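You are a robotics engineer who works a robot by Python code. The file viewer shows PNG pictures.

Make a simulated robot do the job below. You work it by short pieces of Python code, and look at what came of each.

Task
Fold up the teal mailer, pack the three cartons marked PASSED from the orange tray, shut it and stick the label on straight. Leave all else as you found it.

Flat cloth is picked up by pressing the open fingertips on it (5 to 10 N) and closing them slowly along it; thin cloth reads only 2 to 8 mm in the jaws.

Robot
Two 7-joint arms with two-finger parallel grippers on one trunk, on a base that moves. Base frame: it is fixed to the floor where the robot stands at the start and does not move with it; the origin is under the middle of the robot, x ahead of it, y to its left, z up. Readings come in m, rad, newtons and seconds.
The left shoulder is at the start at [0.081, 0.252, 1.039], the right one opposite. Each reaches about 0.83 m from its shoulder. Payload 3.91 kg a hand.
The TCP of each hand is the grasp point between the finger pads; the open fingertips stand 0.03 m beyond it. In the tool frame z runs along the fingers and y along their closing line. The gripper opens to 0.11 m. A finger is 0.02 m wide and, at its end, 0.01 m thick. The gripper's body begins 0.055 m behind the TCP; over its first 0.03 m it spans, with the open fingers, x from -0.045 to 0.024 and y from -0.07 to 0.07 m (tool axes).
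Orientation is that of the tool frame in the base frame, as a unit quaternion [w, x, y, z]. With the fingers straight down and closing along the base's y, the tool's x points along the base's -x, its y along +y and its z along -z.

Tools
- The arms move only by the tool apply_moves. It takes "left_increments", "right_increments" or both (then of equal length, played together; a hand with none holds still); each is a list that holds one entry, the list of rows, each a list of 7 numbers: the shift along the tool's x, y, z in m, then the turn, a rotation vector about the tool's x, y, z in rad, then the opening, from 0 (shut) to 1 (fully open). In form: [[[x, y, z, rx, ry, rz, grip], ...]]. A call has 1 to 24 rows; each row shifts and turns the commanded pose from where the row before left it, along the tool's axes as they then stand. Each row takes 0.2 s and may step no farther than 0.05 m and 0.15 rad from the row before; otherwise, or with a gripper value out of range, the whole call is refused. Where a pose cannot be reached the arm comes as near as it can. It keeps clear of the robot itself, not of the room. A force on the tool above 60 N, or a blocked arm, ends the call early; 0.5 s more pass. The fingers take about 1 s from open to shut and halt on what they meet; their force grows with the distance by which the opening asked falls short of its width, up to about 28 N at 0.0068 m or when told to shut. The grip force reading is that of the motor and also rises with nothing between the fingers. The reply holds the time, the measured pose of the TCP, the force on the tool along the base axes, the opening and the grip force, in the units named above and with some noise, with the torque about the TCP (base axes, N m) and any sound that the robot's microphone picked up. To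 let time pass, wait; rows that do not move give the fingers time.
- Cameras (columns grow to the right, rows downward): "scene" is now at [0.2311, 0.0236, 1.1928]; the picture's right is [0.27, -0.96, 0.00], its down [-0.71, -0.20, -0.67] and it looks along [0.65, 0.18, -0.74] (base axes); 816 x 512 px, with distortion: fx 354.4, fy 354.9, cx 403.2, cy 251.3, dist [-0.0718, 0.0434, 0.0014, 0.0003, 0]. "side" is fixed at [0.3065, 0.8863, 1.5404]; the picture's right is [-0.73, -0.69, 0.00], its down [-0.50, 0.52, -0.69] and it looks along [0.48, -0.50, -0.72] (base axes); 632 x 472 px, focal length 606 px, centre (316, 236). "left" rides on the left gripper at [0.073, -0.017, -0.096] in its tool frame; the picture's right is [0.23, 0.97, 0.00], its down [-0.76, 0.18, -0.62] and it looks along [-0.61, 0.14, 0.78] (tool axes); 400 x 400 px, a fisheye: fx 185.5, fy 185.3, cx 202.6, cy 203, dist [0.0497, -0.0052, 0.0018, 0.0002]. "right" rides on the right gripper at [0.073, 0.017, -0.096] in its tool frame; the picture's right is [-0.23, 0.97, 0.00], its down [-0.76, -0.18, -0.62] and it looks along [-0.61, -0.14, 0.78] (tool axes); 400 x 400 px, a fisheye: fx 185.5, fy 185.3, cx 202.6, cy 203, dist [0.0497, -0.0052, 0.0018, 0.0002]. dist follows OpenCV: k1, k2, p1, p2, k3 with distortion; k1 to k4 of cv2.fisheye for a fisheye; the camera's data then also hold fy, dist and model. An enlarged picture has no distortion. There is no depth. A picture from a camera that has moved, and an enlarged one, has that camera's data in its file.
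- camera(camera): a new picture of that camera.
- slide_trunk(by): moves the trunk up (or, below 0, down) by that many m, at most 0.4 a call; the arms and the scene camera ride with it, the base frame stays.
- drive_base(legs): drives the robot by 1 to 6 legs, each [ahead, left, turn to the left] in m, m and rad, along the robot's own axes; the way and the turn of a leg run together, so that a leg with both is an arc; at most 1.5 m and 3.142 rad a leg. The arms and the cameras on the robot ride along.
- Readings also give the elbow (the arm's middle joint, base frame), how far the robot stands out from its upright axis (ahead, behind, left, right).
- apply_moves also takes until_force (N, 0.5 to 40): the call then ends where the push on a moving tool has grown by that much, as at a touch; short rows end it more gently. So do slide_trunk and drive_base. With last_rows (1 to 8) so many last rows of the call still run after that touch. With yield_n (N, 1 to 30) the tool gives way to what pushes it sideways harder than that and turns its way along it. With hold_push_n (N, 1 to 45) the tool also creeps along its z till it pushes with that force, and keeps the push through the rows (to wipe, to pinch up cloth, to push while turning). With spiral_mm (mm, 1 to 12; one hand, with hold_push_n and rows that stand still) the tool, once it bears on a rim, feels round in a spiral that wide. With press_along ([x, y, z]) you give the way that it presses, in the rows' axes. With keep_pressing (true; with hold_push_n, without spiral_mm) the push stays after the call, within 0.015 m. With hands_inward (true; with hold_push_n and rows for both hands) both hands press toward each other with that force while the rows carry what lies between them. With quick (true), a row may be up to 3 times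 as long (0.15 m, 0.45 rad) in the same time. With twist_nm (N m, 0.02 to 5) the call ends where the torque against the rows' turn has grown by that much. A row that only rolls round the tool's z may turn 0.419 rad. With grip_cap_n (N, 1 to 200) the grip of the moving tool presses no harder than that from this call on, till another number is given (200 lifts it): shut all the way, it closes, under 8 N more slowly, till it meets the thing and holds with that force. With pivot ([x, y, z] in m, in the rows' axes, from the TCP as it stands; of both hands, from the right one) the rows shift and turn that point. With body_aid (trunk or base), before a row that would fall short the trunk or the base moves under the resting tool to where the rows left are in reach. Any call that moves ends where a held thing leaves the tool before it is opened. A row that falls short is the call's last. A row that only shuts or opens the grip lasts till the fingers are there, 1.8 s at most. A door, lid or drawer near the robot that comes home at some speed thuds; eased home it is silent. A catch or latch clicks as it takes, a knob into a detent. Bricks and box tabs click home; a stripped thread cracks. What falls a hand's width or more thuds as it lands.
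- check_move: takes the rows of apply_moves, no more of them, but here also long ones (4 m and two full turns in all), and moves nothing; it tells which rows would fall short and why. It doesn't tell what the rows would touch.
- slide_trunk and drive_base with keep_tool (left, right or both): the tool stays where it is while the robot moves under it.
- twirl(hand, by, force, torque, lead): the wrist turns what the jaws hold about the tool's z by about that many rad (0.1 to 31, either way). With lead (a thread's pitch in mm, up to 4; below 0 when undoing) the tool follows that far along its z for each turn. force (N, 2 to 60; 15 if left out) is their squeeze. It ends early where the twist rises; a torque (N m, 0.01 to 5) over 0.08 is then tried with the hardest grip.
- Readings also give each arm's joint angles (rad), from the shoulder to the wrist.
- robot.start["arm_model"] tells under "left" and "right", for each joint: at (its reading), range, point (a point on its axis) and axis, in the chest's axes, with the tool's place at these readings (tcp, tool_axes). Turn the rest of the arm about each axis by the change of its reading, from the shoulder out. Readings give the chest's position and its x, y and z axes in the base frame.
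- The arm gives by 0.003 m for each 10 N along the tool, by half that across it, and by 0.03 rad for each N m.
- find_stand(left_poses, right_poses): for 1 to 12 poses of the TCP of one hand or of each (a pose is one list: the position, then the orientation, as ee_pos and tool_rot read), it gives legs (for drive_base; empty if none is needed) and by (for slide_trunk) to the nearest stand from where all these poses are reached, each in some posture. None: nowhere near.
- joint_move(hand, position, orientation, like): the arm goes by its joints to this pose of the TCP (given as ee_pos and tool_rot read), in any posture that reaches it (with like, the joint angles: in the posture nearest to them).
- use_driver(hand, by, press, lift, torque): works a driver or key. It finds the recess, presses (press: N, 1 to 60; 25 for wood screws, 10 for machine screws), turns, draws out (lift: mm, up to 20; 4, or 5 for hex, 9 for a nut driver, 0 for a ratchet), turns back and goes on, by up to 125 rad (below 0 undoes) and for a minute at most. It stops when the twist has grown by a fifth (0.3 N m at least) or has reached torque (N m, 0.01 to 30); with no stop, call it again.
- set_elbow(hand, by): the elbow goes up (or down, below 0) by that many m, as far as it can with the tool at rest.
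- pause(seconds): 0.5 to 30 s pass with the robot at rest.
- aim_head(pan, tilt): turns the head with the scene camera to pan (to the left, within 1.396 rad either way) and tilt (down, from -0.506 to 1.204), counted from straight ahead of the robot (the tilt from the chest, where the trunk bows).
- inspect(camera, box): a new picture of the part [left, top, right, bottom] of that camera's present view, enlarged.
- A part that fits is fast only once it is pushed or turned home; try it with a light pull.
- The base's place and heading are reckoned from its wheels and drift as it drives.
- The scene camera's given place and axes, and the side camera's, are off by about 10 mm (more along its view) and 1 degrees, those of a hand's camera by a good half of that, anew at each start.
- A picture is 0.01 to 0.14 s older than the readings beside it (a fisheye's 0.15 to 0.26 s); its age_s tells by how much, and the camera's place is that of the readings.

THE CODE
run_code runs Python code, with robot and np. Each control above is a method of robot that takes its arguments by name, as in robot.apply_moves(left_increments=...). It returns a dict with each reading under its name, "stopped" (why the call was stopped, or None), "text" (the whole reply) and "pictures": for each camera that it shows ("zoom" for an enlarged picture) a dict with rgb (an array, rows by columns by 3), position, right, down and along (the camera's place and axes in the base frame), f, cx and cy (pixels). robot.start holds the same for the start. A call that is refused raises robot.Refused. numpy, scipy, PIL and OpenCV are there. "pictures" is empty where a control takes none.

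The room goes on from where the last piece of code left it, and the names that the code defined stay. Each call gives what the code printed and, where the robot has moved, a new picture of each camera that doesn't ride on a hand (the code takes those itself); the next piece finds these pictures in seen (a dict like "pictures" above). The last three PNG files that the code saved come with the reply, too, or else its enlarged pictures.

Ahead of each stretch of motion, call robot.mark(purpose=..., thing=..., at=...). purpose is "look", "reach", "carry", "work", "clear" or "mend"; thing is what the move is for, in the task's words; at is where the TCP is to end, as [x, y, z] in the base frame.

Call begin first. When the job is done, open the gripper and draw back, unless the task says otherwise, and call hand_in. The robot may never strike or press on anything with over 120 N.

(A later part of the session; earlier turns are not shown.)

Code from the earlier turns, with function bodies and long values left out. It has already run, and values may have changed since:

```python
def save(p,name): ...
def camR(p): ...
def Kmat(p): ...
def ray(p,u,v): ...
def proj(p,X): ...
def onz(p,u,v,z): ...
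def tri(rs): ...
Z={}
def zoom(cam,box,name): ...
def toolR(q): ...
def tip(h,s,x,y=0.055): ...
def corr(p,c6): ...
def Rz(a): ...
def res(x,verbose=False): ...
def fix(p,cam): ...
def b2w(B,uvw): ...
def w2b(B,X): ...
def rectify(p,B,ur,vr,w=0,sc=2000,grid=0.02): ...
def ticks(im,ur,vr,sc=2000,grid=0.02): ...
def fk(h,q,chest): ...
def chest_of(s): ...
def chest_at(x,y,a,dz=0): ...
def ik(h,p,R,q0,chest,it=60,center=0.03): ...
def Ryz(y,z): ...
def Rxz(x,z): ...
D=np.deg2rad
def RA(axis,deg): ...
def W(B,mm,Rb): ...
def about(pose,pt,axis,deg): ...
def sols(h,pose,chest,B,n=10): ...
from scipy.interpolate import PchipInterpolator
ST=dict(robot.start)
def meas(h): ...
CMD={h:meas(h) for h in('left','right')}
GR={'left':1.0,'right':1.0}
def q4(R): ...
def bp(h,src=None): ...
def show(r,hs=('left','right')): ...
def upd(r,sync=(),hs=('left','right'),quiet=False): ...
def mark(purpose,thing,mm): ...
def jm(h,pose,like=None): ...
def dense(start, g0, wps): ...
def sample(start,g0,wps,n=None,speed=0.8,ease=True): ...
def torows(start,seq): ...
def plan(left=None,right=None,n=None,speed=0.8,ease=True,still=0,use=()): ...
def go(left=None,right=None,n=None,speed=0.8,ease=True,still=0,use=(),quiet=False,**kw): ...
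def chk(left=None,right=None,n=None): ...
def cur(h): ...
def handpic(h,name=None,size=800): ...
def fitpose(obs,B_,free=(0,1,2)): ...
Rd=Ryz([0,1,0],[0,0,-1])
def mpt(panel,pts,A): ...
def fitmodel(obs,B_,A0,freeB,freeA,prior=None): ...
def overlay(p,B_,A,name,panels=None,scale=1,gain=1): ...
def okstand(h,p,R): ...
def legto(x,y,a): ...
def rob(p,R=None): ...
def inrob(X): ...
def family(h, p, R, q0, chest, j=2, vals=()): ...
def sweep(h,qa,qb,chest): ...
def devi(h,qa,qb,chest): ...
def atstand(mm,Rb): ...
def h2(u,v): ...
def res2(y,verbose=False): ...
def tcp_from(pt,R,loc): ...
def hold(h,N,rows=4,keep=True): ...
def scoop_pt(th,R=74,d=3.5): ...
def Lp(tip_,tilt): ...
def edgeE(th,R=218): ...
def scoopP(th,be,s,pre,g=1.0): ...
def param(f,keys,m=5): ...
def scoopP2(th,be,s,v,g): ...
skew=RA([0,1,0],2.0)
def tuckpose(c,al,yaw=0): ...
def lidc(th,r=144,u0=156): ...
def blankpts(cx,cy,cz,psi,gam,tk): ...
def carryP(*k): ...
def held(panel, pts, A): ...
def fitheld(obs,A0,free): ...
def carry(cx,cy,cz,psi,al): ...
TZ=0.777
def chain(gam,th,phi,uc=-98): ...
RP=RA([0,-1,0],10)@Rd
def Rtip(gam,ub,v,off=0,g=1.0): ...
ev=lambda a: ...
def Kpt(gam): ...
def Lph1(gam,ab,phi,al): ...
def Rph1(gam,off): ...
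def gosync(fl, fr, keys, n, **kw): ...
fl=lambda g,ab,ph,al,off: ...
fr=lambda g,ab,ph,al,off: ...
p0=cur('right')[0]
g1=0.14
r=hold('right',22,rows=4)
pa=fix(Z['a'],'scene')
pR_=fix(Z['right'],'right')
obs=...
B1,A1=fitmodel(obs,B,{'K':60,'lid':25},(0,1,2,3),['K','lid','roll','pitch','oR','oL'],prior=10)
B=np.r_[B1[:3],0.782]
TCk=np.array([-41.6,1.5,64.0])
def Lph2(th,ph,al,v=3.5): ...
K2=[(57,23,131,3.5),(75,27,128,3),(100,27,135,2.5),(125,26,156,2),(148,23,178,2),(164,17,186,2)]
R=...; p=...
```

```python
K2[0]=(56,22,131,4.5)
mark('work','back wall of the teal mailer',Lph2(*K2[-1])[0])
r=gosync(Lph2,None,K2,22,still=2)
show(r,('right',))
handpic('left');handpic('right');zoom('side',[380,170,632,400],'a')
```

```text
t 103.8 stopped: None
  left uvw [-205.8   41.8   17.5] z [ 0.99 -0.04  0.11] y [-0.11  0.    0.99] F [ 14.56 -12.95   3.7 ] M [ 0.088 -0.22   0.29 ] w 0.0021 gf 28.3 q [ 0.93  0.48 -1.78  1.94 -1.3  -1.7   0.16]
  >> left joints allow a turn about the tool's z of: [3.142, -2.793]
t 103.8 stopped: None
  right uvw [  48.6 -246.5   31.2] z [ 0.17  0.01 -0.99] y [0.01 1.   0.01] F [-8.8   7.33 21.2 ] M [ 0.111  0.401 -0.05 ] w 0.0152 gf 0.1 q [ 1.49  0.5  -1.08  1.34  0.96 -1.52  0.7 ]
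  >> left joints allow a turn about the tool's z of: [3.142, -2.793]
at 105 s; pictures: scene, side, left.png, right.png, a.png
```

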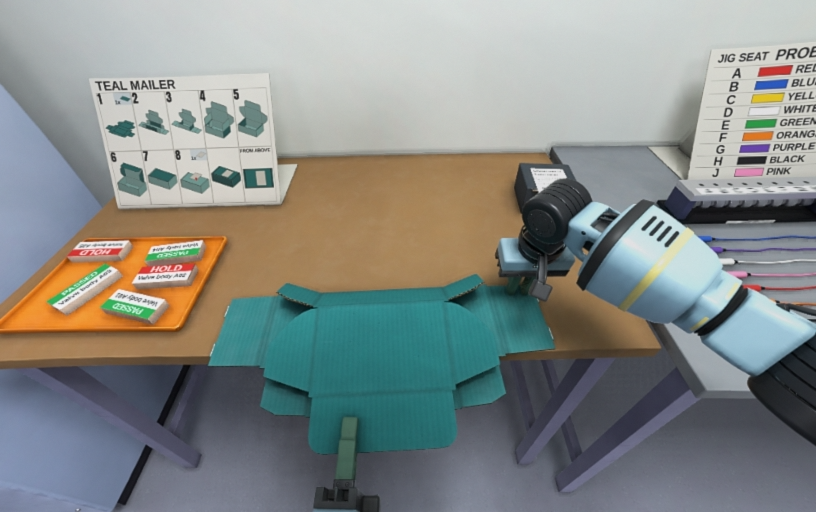

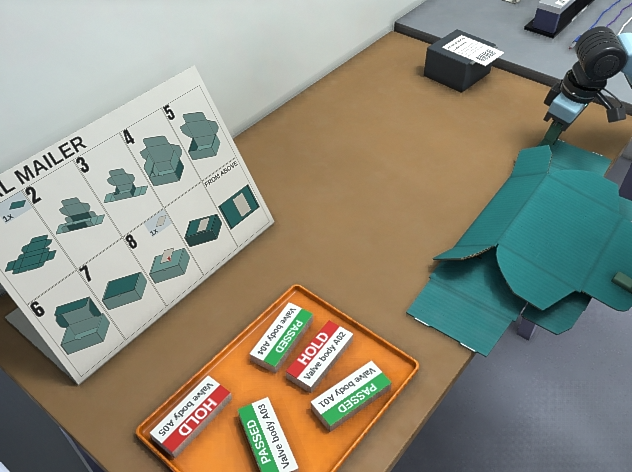

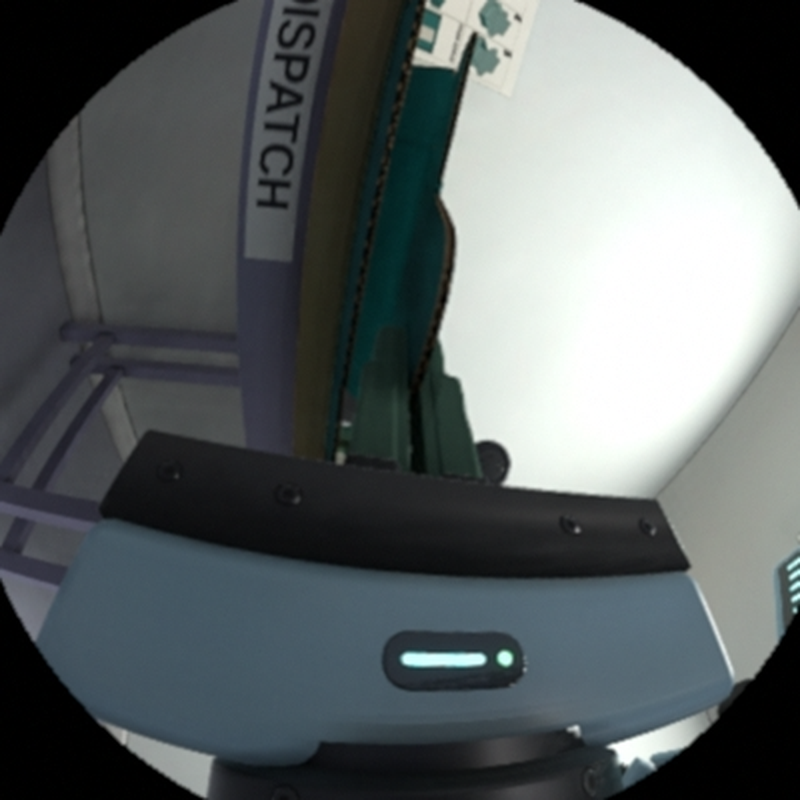

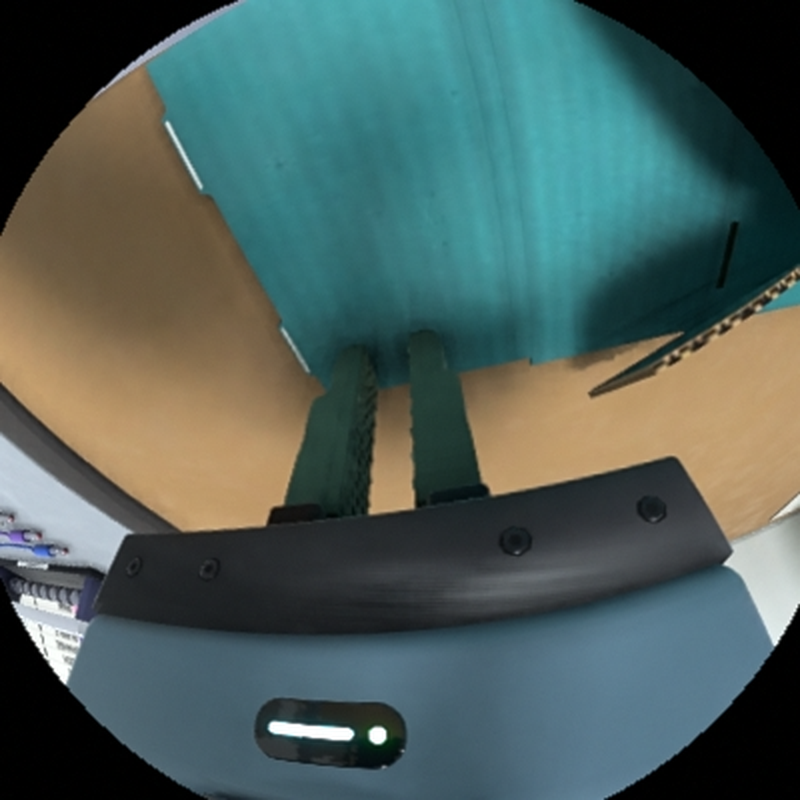

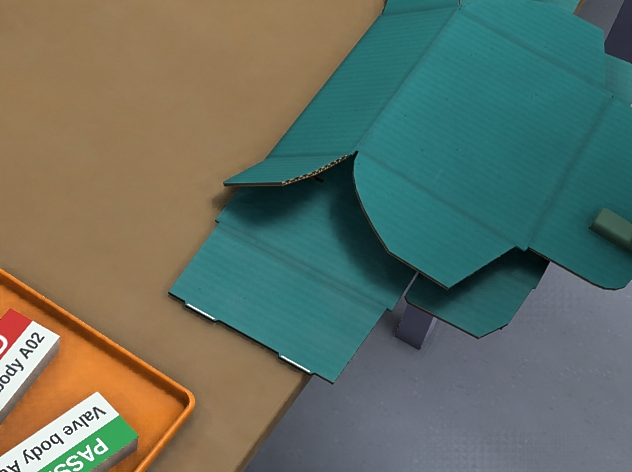

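```python
Z['sd']=Z['a'];zoom('scene',[195,255,575,470],'a');zoom('scene',[260,265,360,330],'b');zoom('scene',[420,260,520,325],'c')
```

```text
at 105 s; pictures: a.png, b.png, c.png
```

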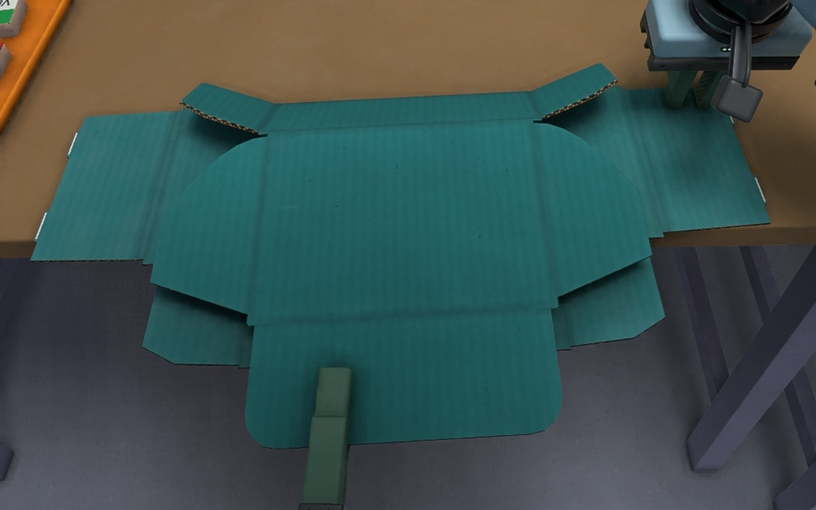

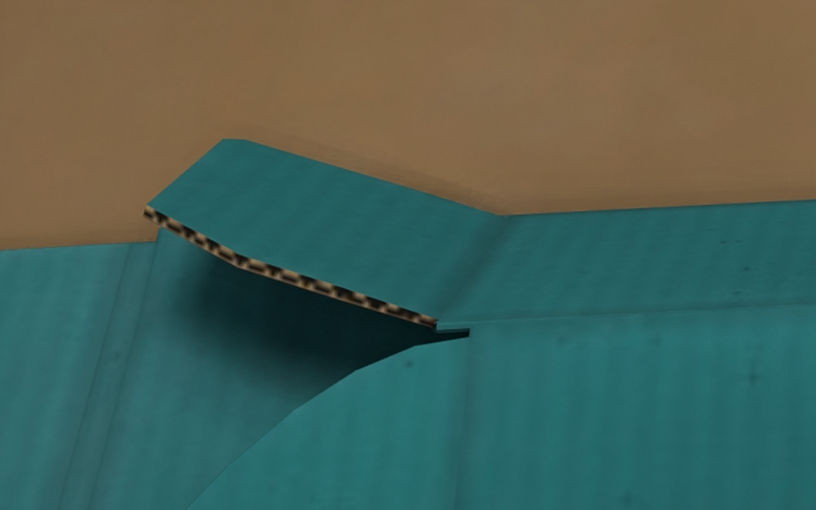

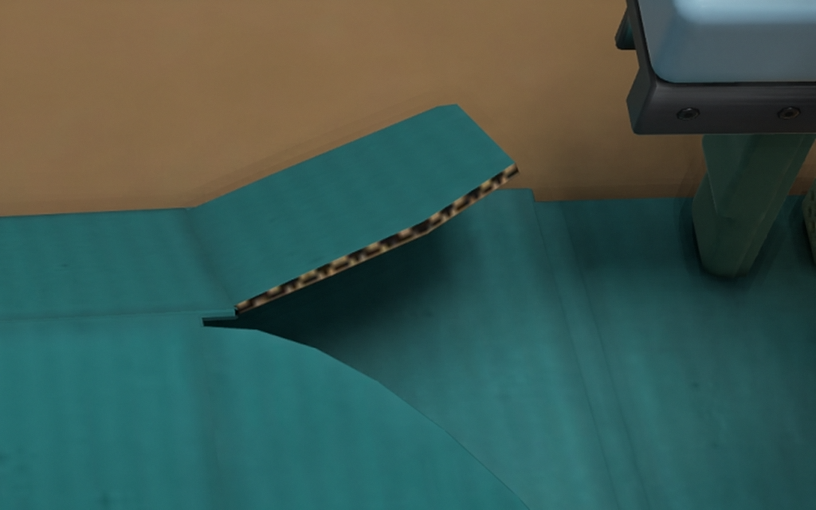

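```python
pa,pb,pc=[fix(Z[k],'scene') for k in 'abc']
obs=[(pa,'iL',(68,282.6),(85,117)),(pa,'iL',(-68,282.6),(30,260)),(pa,'iR',(-68,-282.6),(770,222)),(pa,'oL',(-75,197.5),(142,264)),(pa,'oR',(-75,-197.5),(664,236)),(pb,'oL',(75,197.5),(160,228)),(pc,'oR',(75,-197.5),(532,189)),
(pa,'F',(-155,113),(239,367)),(pa,'F',(-155,-113),(570,349)),(pa,'eFL',(-137.5,182),(142,346)),(pa,'eFR',(-137.5,-182),(665,316)),
(pb,'K',(156,113,-3),(436,321)),(pc,'K',(156,-113,-3),(235,307)),(pb,'K',(77,113,-3),(505,215)),(pc,'K',(77,-113,-3),(192,208)),
(pb,'eKL',(138,182,-3),(146,206)),(pc,'eKR',(138,-182,-3),(514,164)),(pb,'eKL',(81,182,-3),(224,139)),(pc,'eKR',(81,-182,-3),(457,104)),
(pa,'lid',(300,105,-3),(247,324)),(pa,'lid',(300,-105,-3),(558,307)),(pa,'dL',(268,176.5,-3),(150,280)),(pa,'dR',(268,-176.5,-3),(651,254))]
B1,A1=fitmodel(obs,B,{'K':135,'lid':50,'eKL':-30,'eKR':-30},(0,1,2,3),['K','lid','eKL','eKR','F'],prior=20)
print(w2b(B,B1[[0,1,3]])*1000,np.rad2deg(B1[2]-B[2]))
p,R=meas('left')
for m in [(300,-100),(300,0),(300,100)]: print(m,(R.T@(b2w(B1,mpt('lid',m+(-1.4,),A1)/1000)[0]-p)*1000).round(1))
print(mpt('lid',[(156,0,-1.4),(300,0,-1.4)],A1))
```

```text
B [0.566  0.1074 0.131  0.7819] {'K': 145.5, 'lid': 43.8, 'eKL': -19.6, 'eKR': -20.3, 'F': 0.4} sd [0.    0.    0.001 0.    0.118 0.468 0.176 0.176 0.598] res [[1, 1], [1, 0], [1, 0], [0, -1], [0, 0], [-1, 0], [0, -1], [-1, 0], [1, -1], [0, 0], [0, 2], [-2, -1], [3, 1], [2, 0], [-4, 1], [0, 0], [1, 0], [1, 0], [-2, 0], [0, 0], [0, 0], [0, 1], [1, 0]]
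[-7.8523  2.7853 -0.0926] 1.6810667897626341
(300, -100) [-140.4   -3.6   70.6]
(300, 0) [-40.6  -2.9  64. ]
(300, 100) [59.1 -2.2 57.3]
[[   6.4213    0.       45.0448]
 [-135.7045    0.       21.8877]]
at 105 s; pictures: none, as the robot has not moved
```

```python
B=np.r_[B1[:3],0.782]
skew=RA([0,1,0],3.6);Rflat=Ryz([0,0,-1],[-1,0,0])@skew.T;TCk=np.array([-40.6,-1.0,64.0])
print(bp('left')[0],cur('left')[0],Lph2(145.5,43.8,186,0)[0])
r=go(left=[Lph2(141,41,183,0)],n=3,still=2)
for i in range(2):
    r=upd(robot.pause(seconds=5),hs=('left',))
```

```text
[-196.72     44.8082   17.5   ] [-201.6097   48.9584   11.5633] [-196.7786   44.5385   17.2587]
rows 5 t 106.7 stopped: None
  left uvw [-196.7   45.7   46.1] z [ 1.   -0.07  0.06] y [-0.06  0.    1.  ] F [-0.44 -0.25  1.4 ] M [-0.045 -0.115 -0.05 ] w 0.0021 gf 27.8 q [ 0.94  0.5  -1.74  2.08 -1.23 -1.69  0.04]
  >> left joints allow a turn about the tool's z of: [3.142, -2.967]
t 111.7 stopped: None
  left uvw [-196.7   45.3   46.3] z [ 1.   -0.07  0.06] y [-0.06  0.    1.  ] F [ 1.86 -0.45  0.6 ] M [-0.007 -0.13   0.   ] w 0.0021 gf 28.0 q [ 0.94  0.5  -1.74  2.08 -1.23 -1.69  0.04]
t 116.7 stopped: None
  left uvw [-196.6   45.2   46.3] z [ 1.   -0.07  0.06] y [-0.06  0.    1.  ] F [ 1.48 -1.    1.6 ] M [-0.039 -0.146  0.02 ] w 0.0021 gf 28.0 q [ 0.94  0.5  -1.74  2.08 -1.23 -1.69  0.04]
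at 117 s; pictures: scene, side
```

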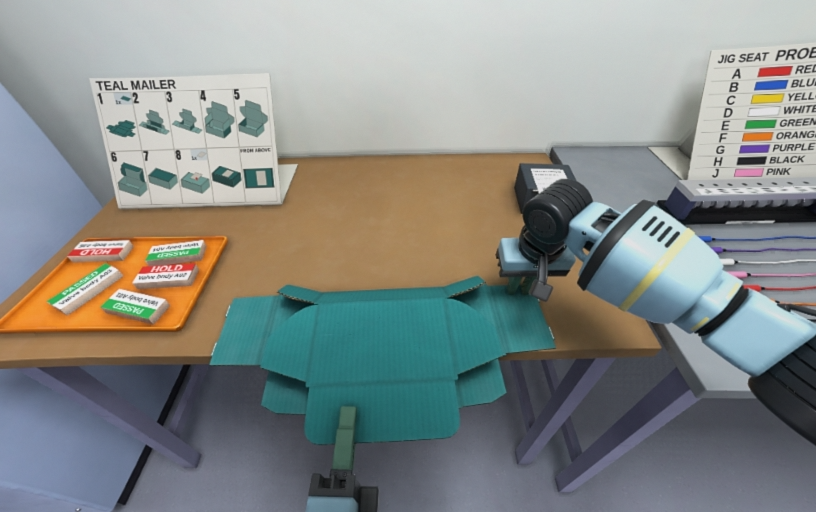

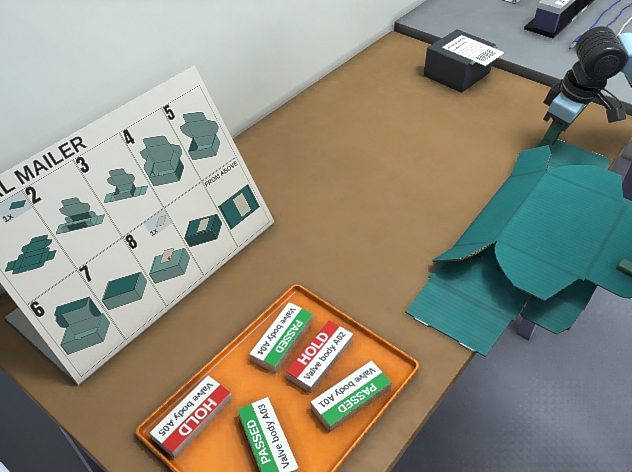

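```python
K3=[(141,41,183,0),(122,32,163,0),(98,25,142,0),(74,21,130,0)]
gosync(Lph2,None,K3,16,check=True)
r=gosync(Lph2,None,K3,16,still=3)
mark('clear','tuck flap of the teal mailer',cur('left')[0])
r=go(left=[cur('left')+(1.0,)],n=5,still=4)
handpic('left');zoom('side',[380,60,632,330],'a')
```

```text
step 0.55 every row is in reach
t 121.2 stopped: None
  left uvw [ 46.3  43.7 269.6] z [ 0.64 -0.07 -0.76] y [ 0.76 -0.    0.64] F [-0.84 -1.   -1.1 ] M [-0.227  0.111 -0.21 ] w 0.0021 gf 27.7 q [ 1.53  0.2  -0.72  1.79  0.44 -1.89 -0.73]
  >> left joints allow a turn about the tool's z of: [2.793, -2.269]
rows 9 t 124.0 stopped: None
  left uvw [ 46.9  44.1 269.3] z [ 0.65 -0.06 -0.76] y [0.76 0.   0.65] F [0.08 0.59 0.6 ] M [ 0.037 -0.025  0.01 ] w 0.1099 gf 0.1 q [ 1.53  0.2  -0.72  1.79  0.43 -1.89 -0.72]
  >> left joints allow a turn about the tool's z of: [2.793, -2.269]
at 124 s; pictures: scene, side, left.png, a.png
```

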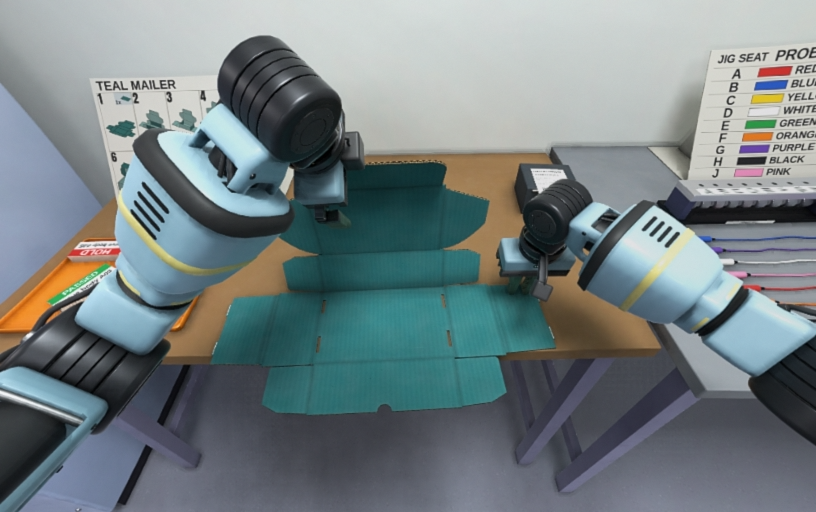

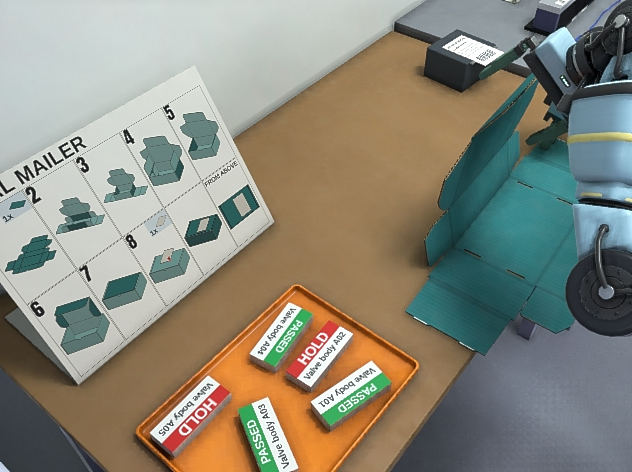

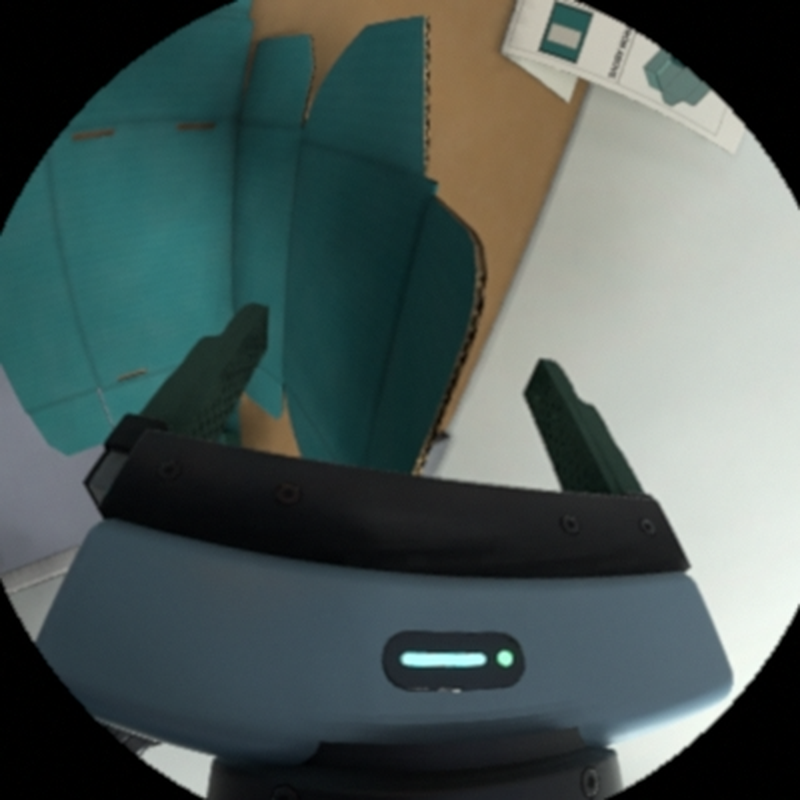

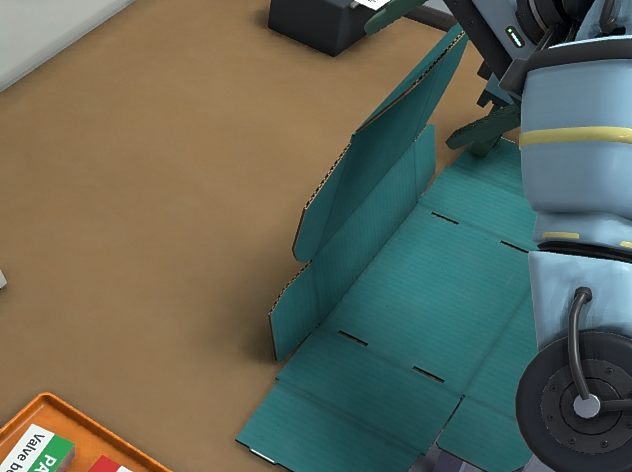

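```python
Z['sd']=Z['a'];zoom('scene',[200,150,570,420],'a');zoom('scene',[400,150,520,300],'b')
```

```text
at 124 s; pictures: a.png, b.png
```

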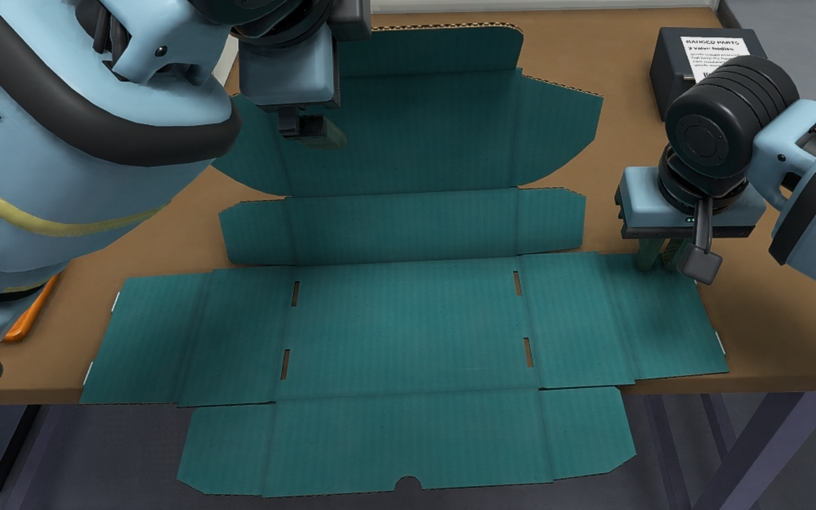

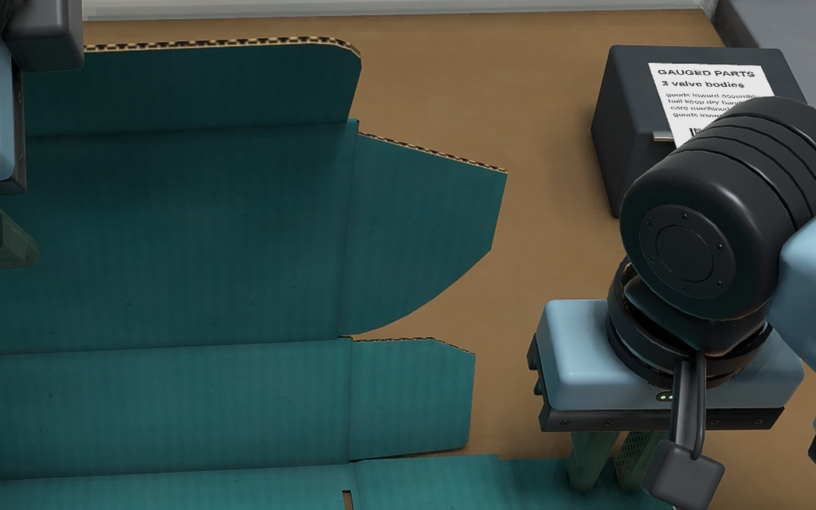

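```python
pa,pb=[fix(Z[k],'scene') for k in 'ab'];pL_=fix(Z['left'],'left')
obs=[(pa,'iL',(68,282.6),(126,279)),(pa,'iL',(-68,282.6),(80,403)),(pa,'iR',(-68,-282.6),(729,371)),(pa,'oL',(-75,197.5),(177,406)),(pa,'oR',(-75,-197.5),(635,383)),(pb,'oR',(75,-197.5),(498,455)),
(pa,'base',(39,109.3),(295.5,293.5)),(pa,'base',(-39,109.3),(285,364)),(pa,'base',(39,-109.3),(517.5,283)),(pa,'base',(-39,-109.3),(528,352)),
(pa,'F',(-155,113),(263,497)),(pa,'F',(-155,-113),(554,481)),
(pb,'lid',(157,-105.5),(341,337)),(pb,'lid',(300,-105),(358,122)),(pb,'dR',(268,-176.5),(507,174)),(pb,'dR',(218,-176.3),(491,250)),(pb,'eKR',(138,-182),(475,354)),(pb,'eKR',(81,-182),(469,443)),(pa,'eKL',(138,182),(219,214)),(pa,'eKL',(81,182),(228,260)),(pa,'lid',(157,105.5),(291,196)),(pb,'tuck',(358,-100),(361,64)),
(pL_,'dL',(268,176.5),h2(424,16)),(pL_,'dL',(218,176.3),h2(365,26)),(pL_,'lid',(300,105),h2(434,182)),(pL_,'eKL',(138,182),h2(308,36)),(pL_,'base',(39,109.3),h2(196,127)),(pL_,'base',(-39,109.3),h2(94,134)),(pL_,'tuck',(358,100),h2(473,233))]
B1,A1=fitmodel(obs,B,{'K':72,'lid':22,'tuck':20},(0,1,2,3),['K','lid','tuck','eKL','eKR','dL','dR'],prior=20)
print(w2b(B,B1[[0,1,3]])*1000,np.rad2deg(B1[2]-B[2]))
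print('table edge',[w2b(B1,onz(pa,u,v,TZ+0.002))*1000 for u,v in[(0,385),(800,370)]])
```

```text
B [0.5687 0.1065 0.1277 0.7806] {'K': 73.2, 'lid': 21.1, 'tuck': 28.2, 'eKL': -5.5, 'eKR': -6.0, 'dL': 0.7, 'dR': 1.7} sd [0.    0.    0.001 0.    0.567 0.751 0.698 0.908 0.666 0.744 0.522] res [[1, -1], [0, 0], [0, 0], [0, 0], [0, 0], [-1, 0], [0, 0], [1, 0], [0, 0], [0, 0], [-2, 0], [-1, 1], [-3, 0], [-1, -1], [0, -1], [-2, 1], [0, 1], [-1, 0], [0, -1], [1, 1], [2, 0], [2, -2], [0, 1], [0, 1], [-1, 2], [0, 0], [-1, 0], [-1, 1], [-3, 3]]
[ 2.6215 -1.2396 -1.4484] -0.18962479259077683
table edge [array([-45.9007, 361.0321,  -1.5516]), array([ -69.1849, -345.9852,   -1.5516])]
at 124 s; pictures: none, as the robot has not moved
```

```python
B=np.r_[B1[:3],0.782];A=dict(A1)
def Rw(p,x=(0,1,0)): return Rxz(x,[np.cos(D(p)),0,-np.sin(D(p))])
def Fpush(th,pit,r=62,off=0,v=65):
    t=D(th);P=np.array([-74,v,-1.4])+r*np.array([-np.cos(t),0,np.sin(t)])+(1.5+off)*np.array([-np.sin(t),0,-np.cos(t)]);R=Rw(pit)
    return (P-R@np.array([0,10,30]),R,0.0)
pl,Rl=bp('left');CMD['left']=meas('left')
pathL=[(pl-48*Rl[:,2],Rl,1.0),([-130,58,255],Rw(42),0.5),([-225,65,90],Rw(22),0.0),([-218,65,-12],Rw(10),0.0),Fpush(0,8,62,12)]
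RH=RA([0,-1,0],8)@Rd
pr,Rr=bp('right');CMD['right']=meas('right')
hp=np.array([28,-72,31.5])
pathR=[(pr+[0,0,25],Rr,0.14),([34,-160,68],RH,0.4),(hp+[0,0,22],RH,0.55),(hp+[0,0,4],RH,0.55)]
chk(left=pathL,right=pathR)
mark('reach','front wall of the teal mailer',pathL[-1][0])
r=go(left=pathL,right=pathR)
r=hold('right',18,rows=6)
handpic('left');handpic('right')
```

```text
left hand would fall short: row 8, 9, 10, 11, 12, 13, 14, 15 (row 8: joint 4, 6 at its end (1 is at the shoulder); short by 0.018 m and 0.035 rad; another posture of the arm reaches the last pose; with body_aid the robot looks for a place from which the rows are in reach)
rows 18 t 126.7 stopped: None
  left uvw [-148.7   57.7  241.3] z [ 0.77  0.   -0.63] y [ 0.63 -0.    0.77] F [ 0.36 -0.35  0.1 ] M [ 0.056 -0.037  0.   ] w 0.0421 gf 0.1 q [ 1.99  0.45 -1.51  2.51  0.74 -2.01  0.3 ]
  right uvw [  37.6 -180.9   56.8] z [ 0.15 -0.01 -0.99] y [ 0.01  1.   -0.01] F [-0.11  0.72 -0.6 ] M [-0.019  0.012  0.03 ] w 0.0389 gf 0.0 q [ 1.54  0.38 -1.1   1.37  0.95 -1.62  0.8 ]
  >> left hand out of reach, approached as far as the arm can: row 8 (row 8: joint 4, 6 at its end (1 is at the shoulder); short by 0.018 m and 0.035 rad) | left joints allow a turn about the tool's z of: [3.84, -2.618] | right joints allow a turn about the tool's z of: [2.967, -3.84]
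t 128.5 stopped: None
  right uvw [  40.6 -180.    32.4] z [ 0.15 -0.   -0.99] y [ 0.01  1.   -0.  ] F [-4.46 -2.55 17.3 ] M [0.079 0.222 0.04 ] w 0.0605 gf 0.0 q [ 1.51  0.36 -1.11  1.3   0.92 -1.56  0.77]
  >> right joints allow a turn about the tool's z of: [2.967, -3.84]
at 129 s; pictures: scene, side, left.png, right.png
```

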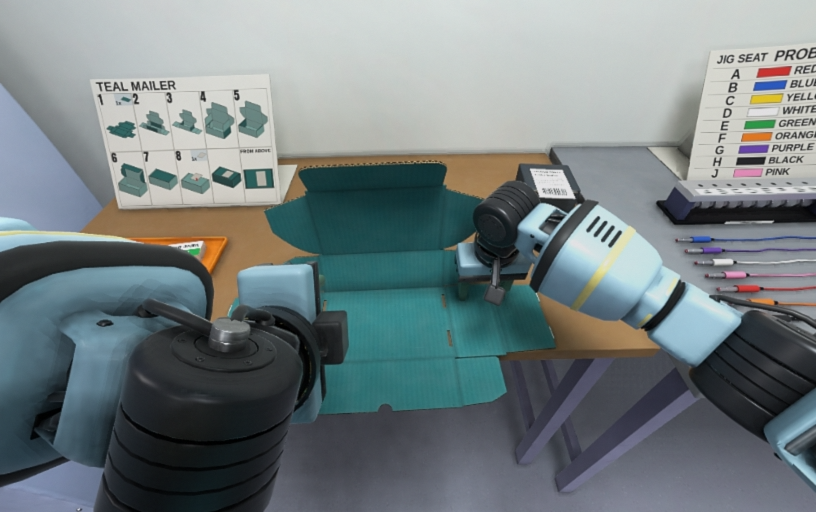

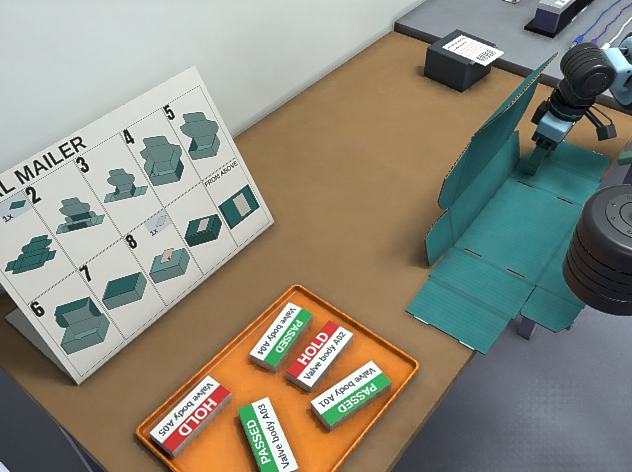

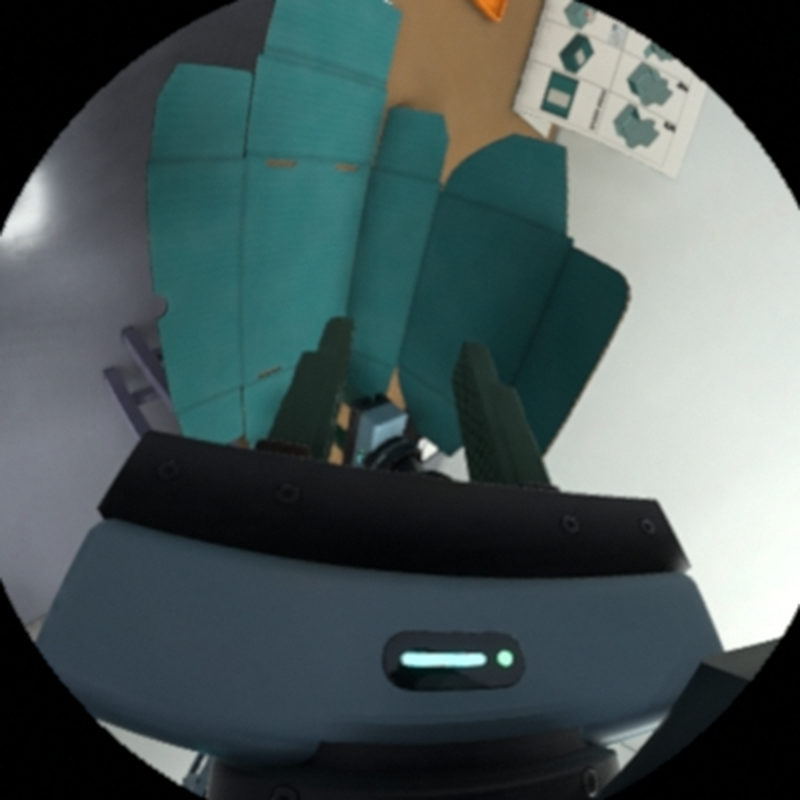

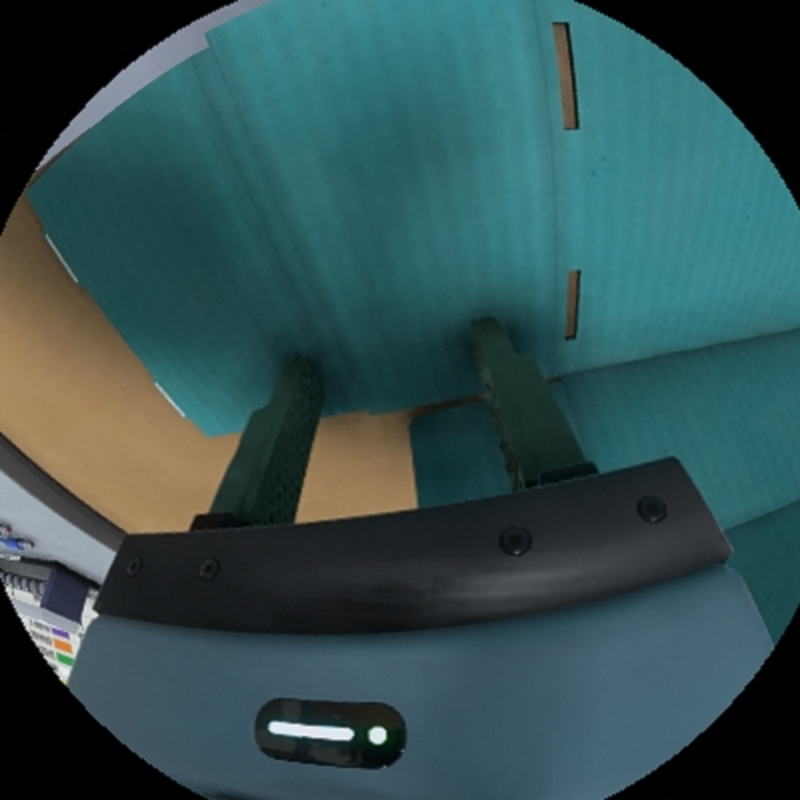

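```python
def upd(r,sync=(),hs=('left','right'),quiet=False):
    for k,v in r.items():
        if k!='pictures': ST[k]=v
    if not r['stopped'] and 'out of reach' in r['text']: r['stopped']='fell short'
    for h in sync: CMD[h]=meas(h)
    if not quiet: show(r,hs)
    return r
def runrows(SQ,check=False,quiet=False,start=None,**kw):
    S=start or {h:CMD[h] for h in SQ}
    RW={h:torows(S[h],SQ[h]) for h in SQ};N=len(next(iter(RW.values())))
    mx=max(max(np.linalg.norm(r[:3])/0.05,np.linalg.norm(r[3:6])/0.15) for h in RW for r in RW[h])
    idx=np.unique(np.linspace(0,N-1,min(N,24)).round().astype(int))
    txt=robot.check_move(**{h+'_increments':[torows(S[h],[SQ[h][i] for i in idx])] for h in RW})['text']
    if check: print('rows',N,'step',round(mx,2),txt);return
    if 'every row is in reach' not in txt: raise RuntimeError(txt)
    assert mx<1,mx
    m=int(np.ceil(N/np.ceil(N/24)))
    for i in range(0,N,m):
        r=robot.apply_moves(**{h+'_increments':[RW[h][i:i+m]] for h in RW},**kw);upd(r,quiet=True)
        for h in RW: e=SQ[h][min(i+m,N)-1];CMD[h]=(e[0],e[1]);GR[h]=float(np.clip(e[2],0,1))
        if r['stopped']:
            for h in RW: CMD[h]=meas(h)
            break
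    if not quiet or r['stopped']: print('rows',N,end=' ');show(r,tuple(RW))
    if r['stopped'] and 'until_force' not in kw: raise RuntimeError('stopped: '+str(r['stopped']))
    return r
def go(left=None,right=None,n=None,speed=0.8,ease=True,still=0,use=(),**kw):
    for h in use: CMD[h]=meas(h)
    SQ,RW=plan(left,right,n,speed,ease,still);return runrows(SQ,**kw)
def gosync(fl,fr,keys,n,still=0,**kw):
    K=np.array(keys,float);ip=PchipInterpolator(np.arange(len(K)),K);wt=np.ones(n);wt[0]=0.6;wt[-1]=0.4;wt[-2]=0.8
    T=np.minimum(np.cumsum(wt)/wt.sum()*(len(K)-1),len(K)-1);SQ={}
    for h,f in(('left',fl),('right',fr)):
        if f is None: continue
        sq=[]
        for t in T:
            o=f(*ip(t));p,R=W(B,o[0],o[1]);sq.append((p,R,o[2] if len(o)>2 else GR[h]))
        SQ[h]=sq+[sq[-1]]*still
    return runrows(SQ,**kw)
def show(r,hs=('left','right')):
    print('t',r['t'],'stopped:',r['stopped'])
    for h in hs:
        p,R=bp(h);Q=Rz(B[2]).T
        print(' ',h,'uvw',p.round(1),'z',R[:,2].round(2),'y',R[:,1].round(2),'F',(Q@r[h+'_force']).round(1),'M',(Q@r[h+'_moment']).round(2),'w',r[h+'_gripper_width'],'gf',r[h+'_finger_force'],'q',np.round(r[h+'_joint angles'],2))
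    ex=[l for l in r['text'].split('\n') if not l.startswith(('t:','left_','right_','trunk travel','robot x','stands out','chest ','head pan','left joints allow','right joints allow','stopped in row'))]
    if ex: print('  >>',' | '.join(ex))
CMD['left']=meas('left');CMD['right']=meas('right');GR['left']=0.38
pathL=[([-158,45,170],Rw(42),0.2),([-190,42,70],Rw(30),0.0),([-208,50,0],Rw(15),0.0),([-195,60,-18],Rw(9),0.0),Fpush(0,8,62,12)]
pr=bp('right')[0]
pathR=[(pr+[0,0,16],RH,0.55),([33,-125,56],RH,0.55),(hp+[0,0,17],RH,0.55),(hp+[0,0,4],RH,0.55)]
r=go(left=pathL,right=pathR)
r=hold('right',18,rows=5)
handpic('left');handpic('right')
```

```text
Traceback (most recent call last):
  File "code70", line 52, in <module>
    r=go(left=pathL,right=pathR)
  File "code70", line 30, in go
    SQ,RW=plan(left,right,n,speed,ease,still);return runrows(SQ,**kw)
                                                     ~~~~~~~^^^^^^^^^
  File "code70", line 16, in runrows
    if 'every row is in reach' not in txt: raise RuntimeError(txt)
                                           ^^^^^^^^^^^^^^^^^^^^^^^
RuntimeError: left hand would fall short: row 7, 8, 9 (row 7: joint 3, 6 at its end (1 is at the shoulder); short by 0.008 m and 0.035 rad; another posture of the arm reaches the last pose; with body_aid the robot looks for a place from which the rows are in reach)
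at 129 s; pictures: scene, side
```

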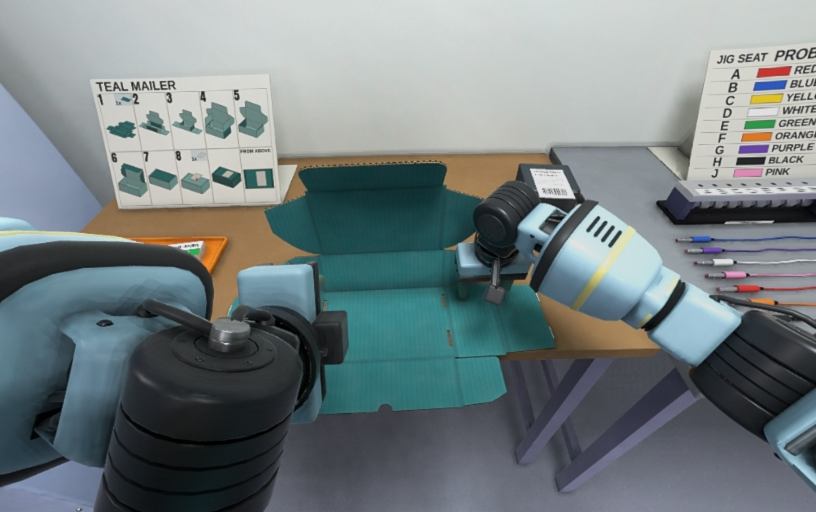

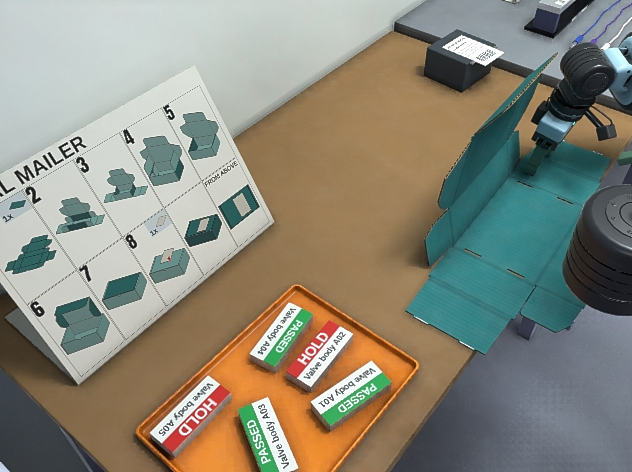

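```python
def Rw(p,yaw=0): return RA([0,0,1],yaw)@Rxz((0,1,0),[np.cos(D(p)),0,-np.sin(D(p))])
def Fedge(th,pit,s,off=0,v=65,yaw=0):
    # the wall's free edge rests on the finger's back, s mm from the tip
    t=D(th);P=np.array([-74,v,-1.4])+81*np.array([-np.cos(t),0,np.sin(t)])+(1.5+off)*np.array([-np.sin(t),0,-np.cos(t)]);R=Rw(pit,yaw)
    return (P-R@np.array([0,10,30-s]),R,0.0)
def Fpush(th,pit,r=62,off=0,v=65,yaw=0):
    t=D(th);P=np.array([-74,v,-1.4])+r*np.array([-np.cos(t),0,np.sin(t)])+(1.5+off)*np.array([-np.sin(t),0,-np.cos(t)]);R=Rw(pit,yaw)
    return (P-R@np.array([0,10,30]),R,0.0)
for pit in (25,35):
    pathL=[([-160,48,165],Rw(45),0.2),([-188,50,70],Rw(pit+8),0.0),([-194,60,10],Rw(pit),0.0),Fedge(0,pit,18,6)]
    fold=[Fedge(t,pit,18) for t in (0,12,pit)]+[Fpush(t,p_,63) for t,p_ in((50,pit+3),(75,pit+7),(100,45),(120,50),(140,52))]
    go(left=pathL+fold,check=True)
```

```text
rows 16 step 0.7 every row is in reach
rows 15 step 0.7 every row is in reach
at 129 s; pictures: scene, side
```

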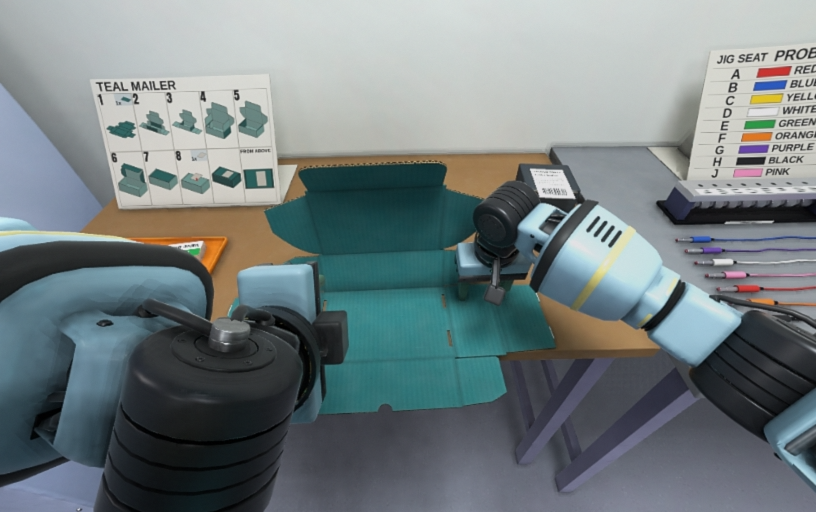

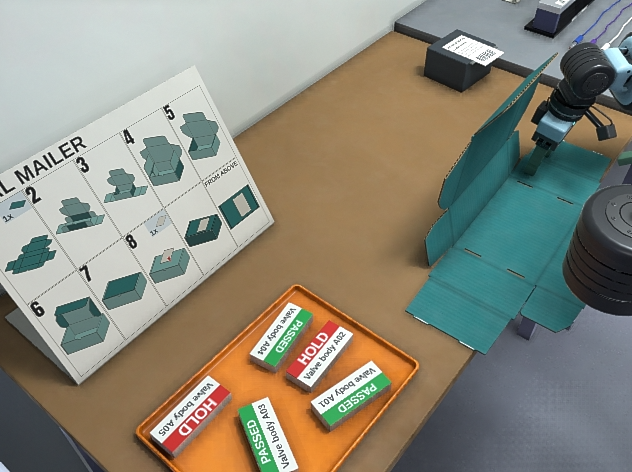

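```python
pit=25
pathL=[([-160,48,165],Rw(45),0.2),([-190,50,75],Rw(pit+8),0.0),([-198,58,20],Rw(pit+2),0.0),([-194,63,-8],Rw(pit),0.0),Fedge(0,pit,18,7)]
r=go(left=pathL,right=pathR,n=13)
r=hold('right',18,rows=5)
handpic('left');handpic('right')
```

```text
rows 13 t 131.5 stopped: None
  left uvw [-170.5   64.6  -13.9] z [ 0.91 -0.   -0.42] y [0.42 0.   0.91] F [-0.4  0.3  0.4] M [ 0.   -0.04  0.01] w 0.0001 gf 22.0 q [ 1.84  0.04 -2.55  2.13  0.14 -1.92  1.05]
  right uvw [ 28.2 -72.7  31.3] z [ 0.14 -0.   -0.99] y [-0.  1. -0.] F [-1.5 -1.6 13.8] M [ 0.04  0.11 -0.02] w 0.0604 gf 0.0 q [ 1.53  0.12 -1.15  1.2   0.87 -1.59  0.89]
t 132.7 stopped: None
  right uvw [ 28.3 -72.7  31.2] z [ 0.14 -0.   -0.99] y [-0.  1. -0.] F [-4.5 -1.  18.1] M [0.03 0.22 0.  ] w 0.0604 gf 0.1 q [ 1.53  0.12 -1.15  1.2   0.87 -1.59  0.88]
at 133 s; pictures: scene, side, left.png, right.png
```

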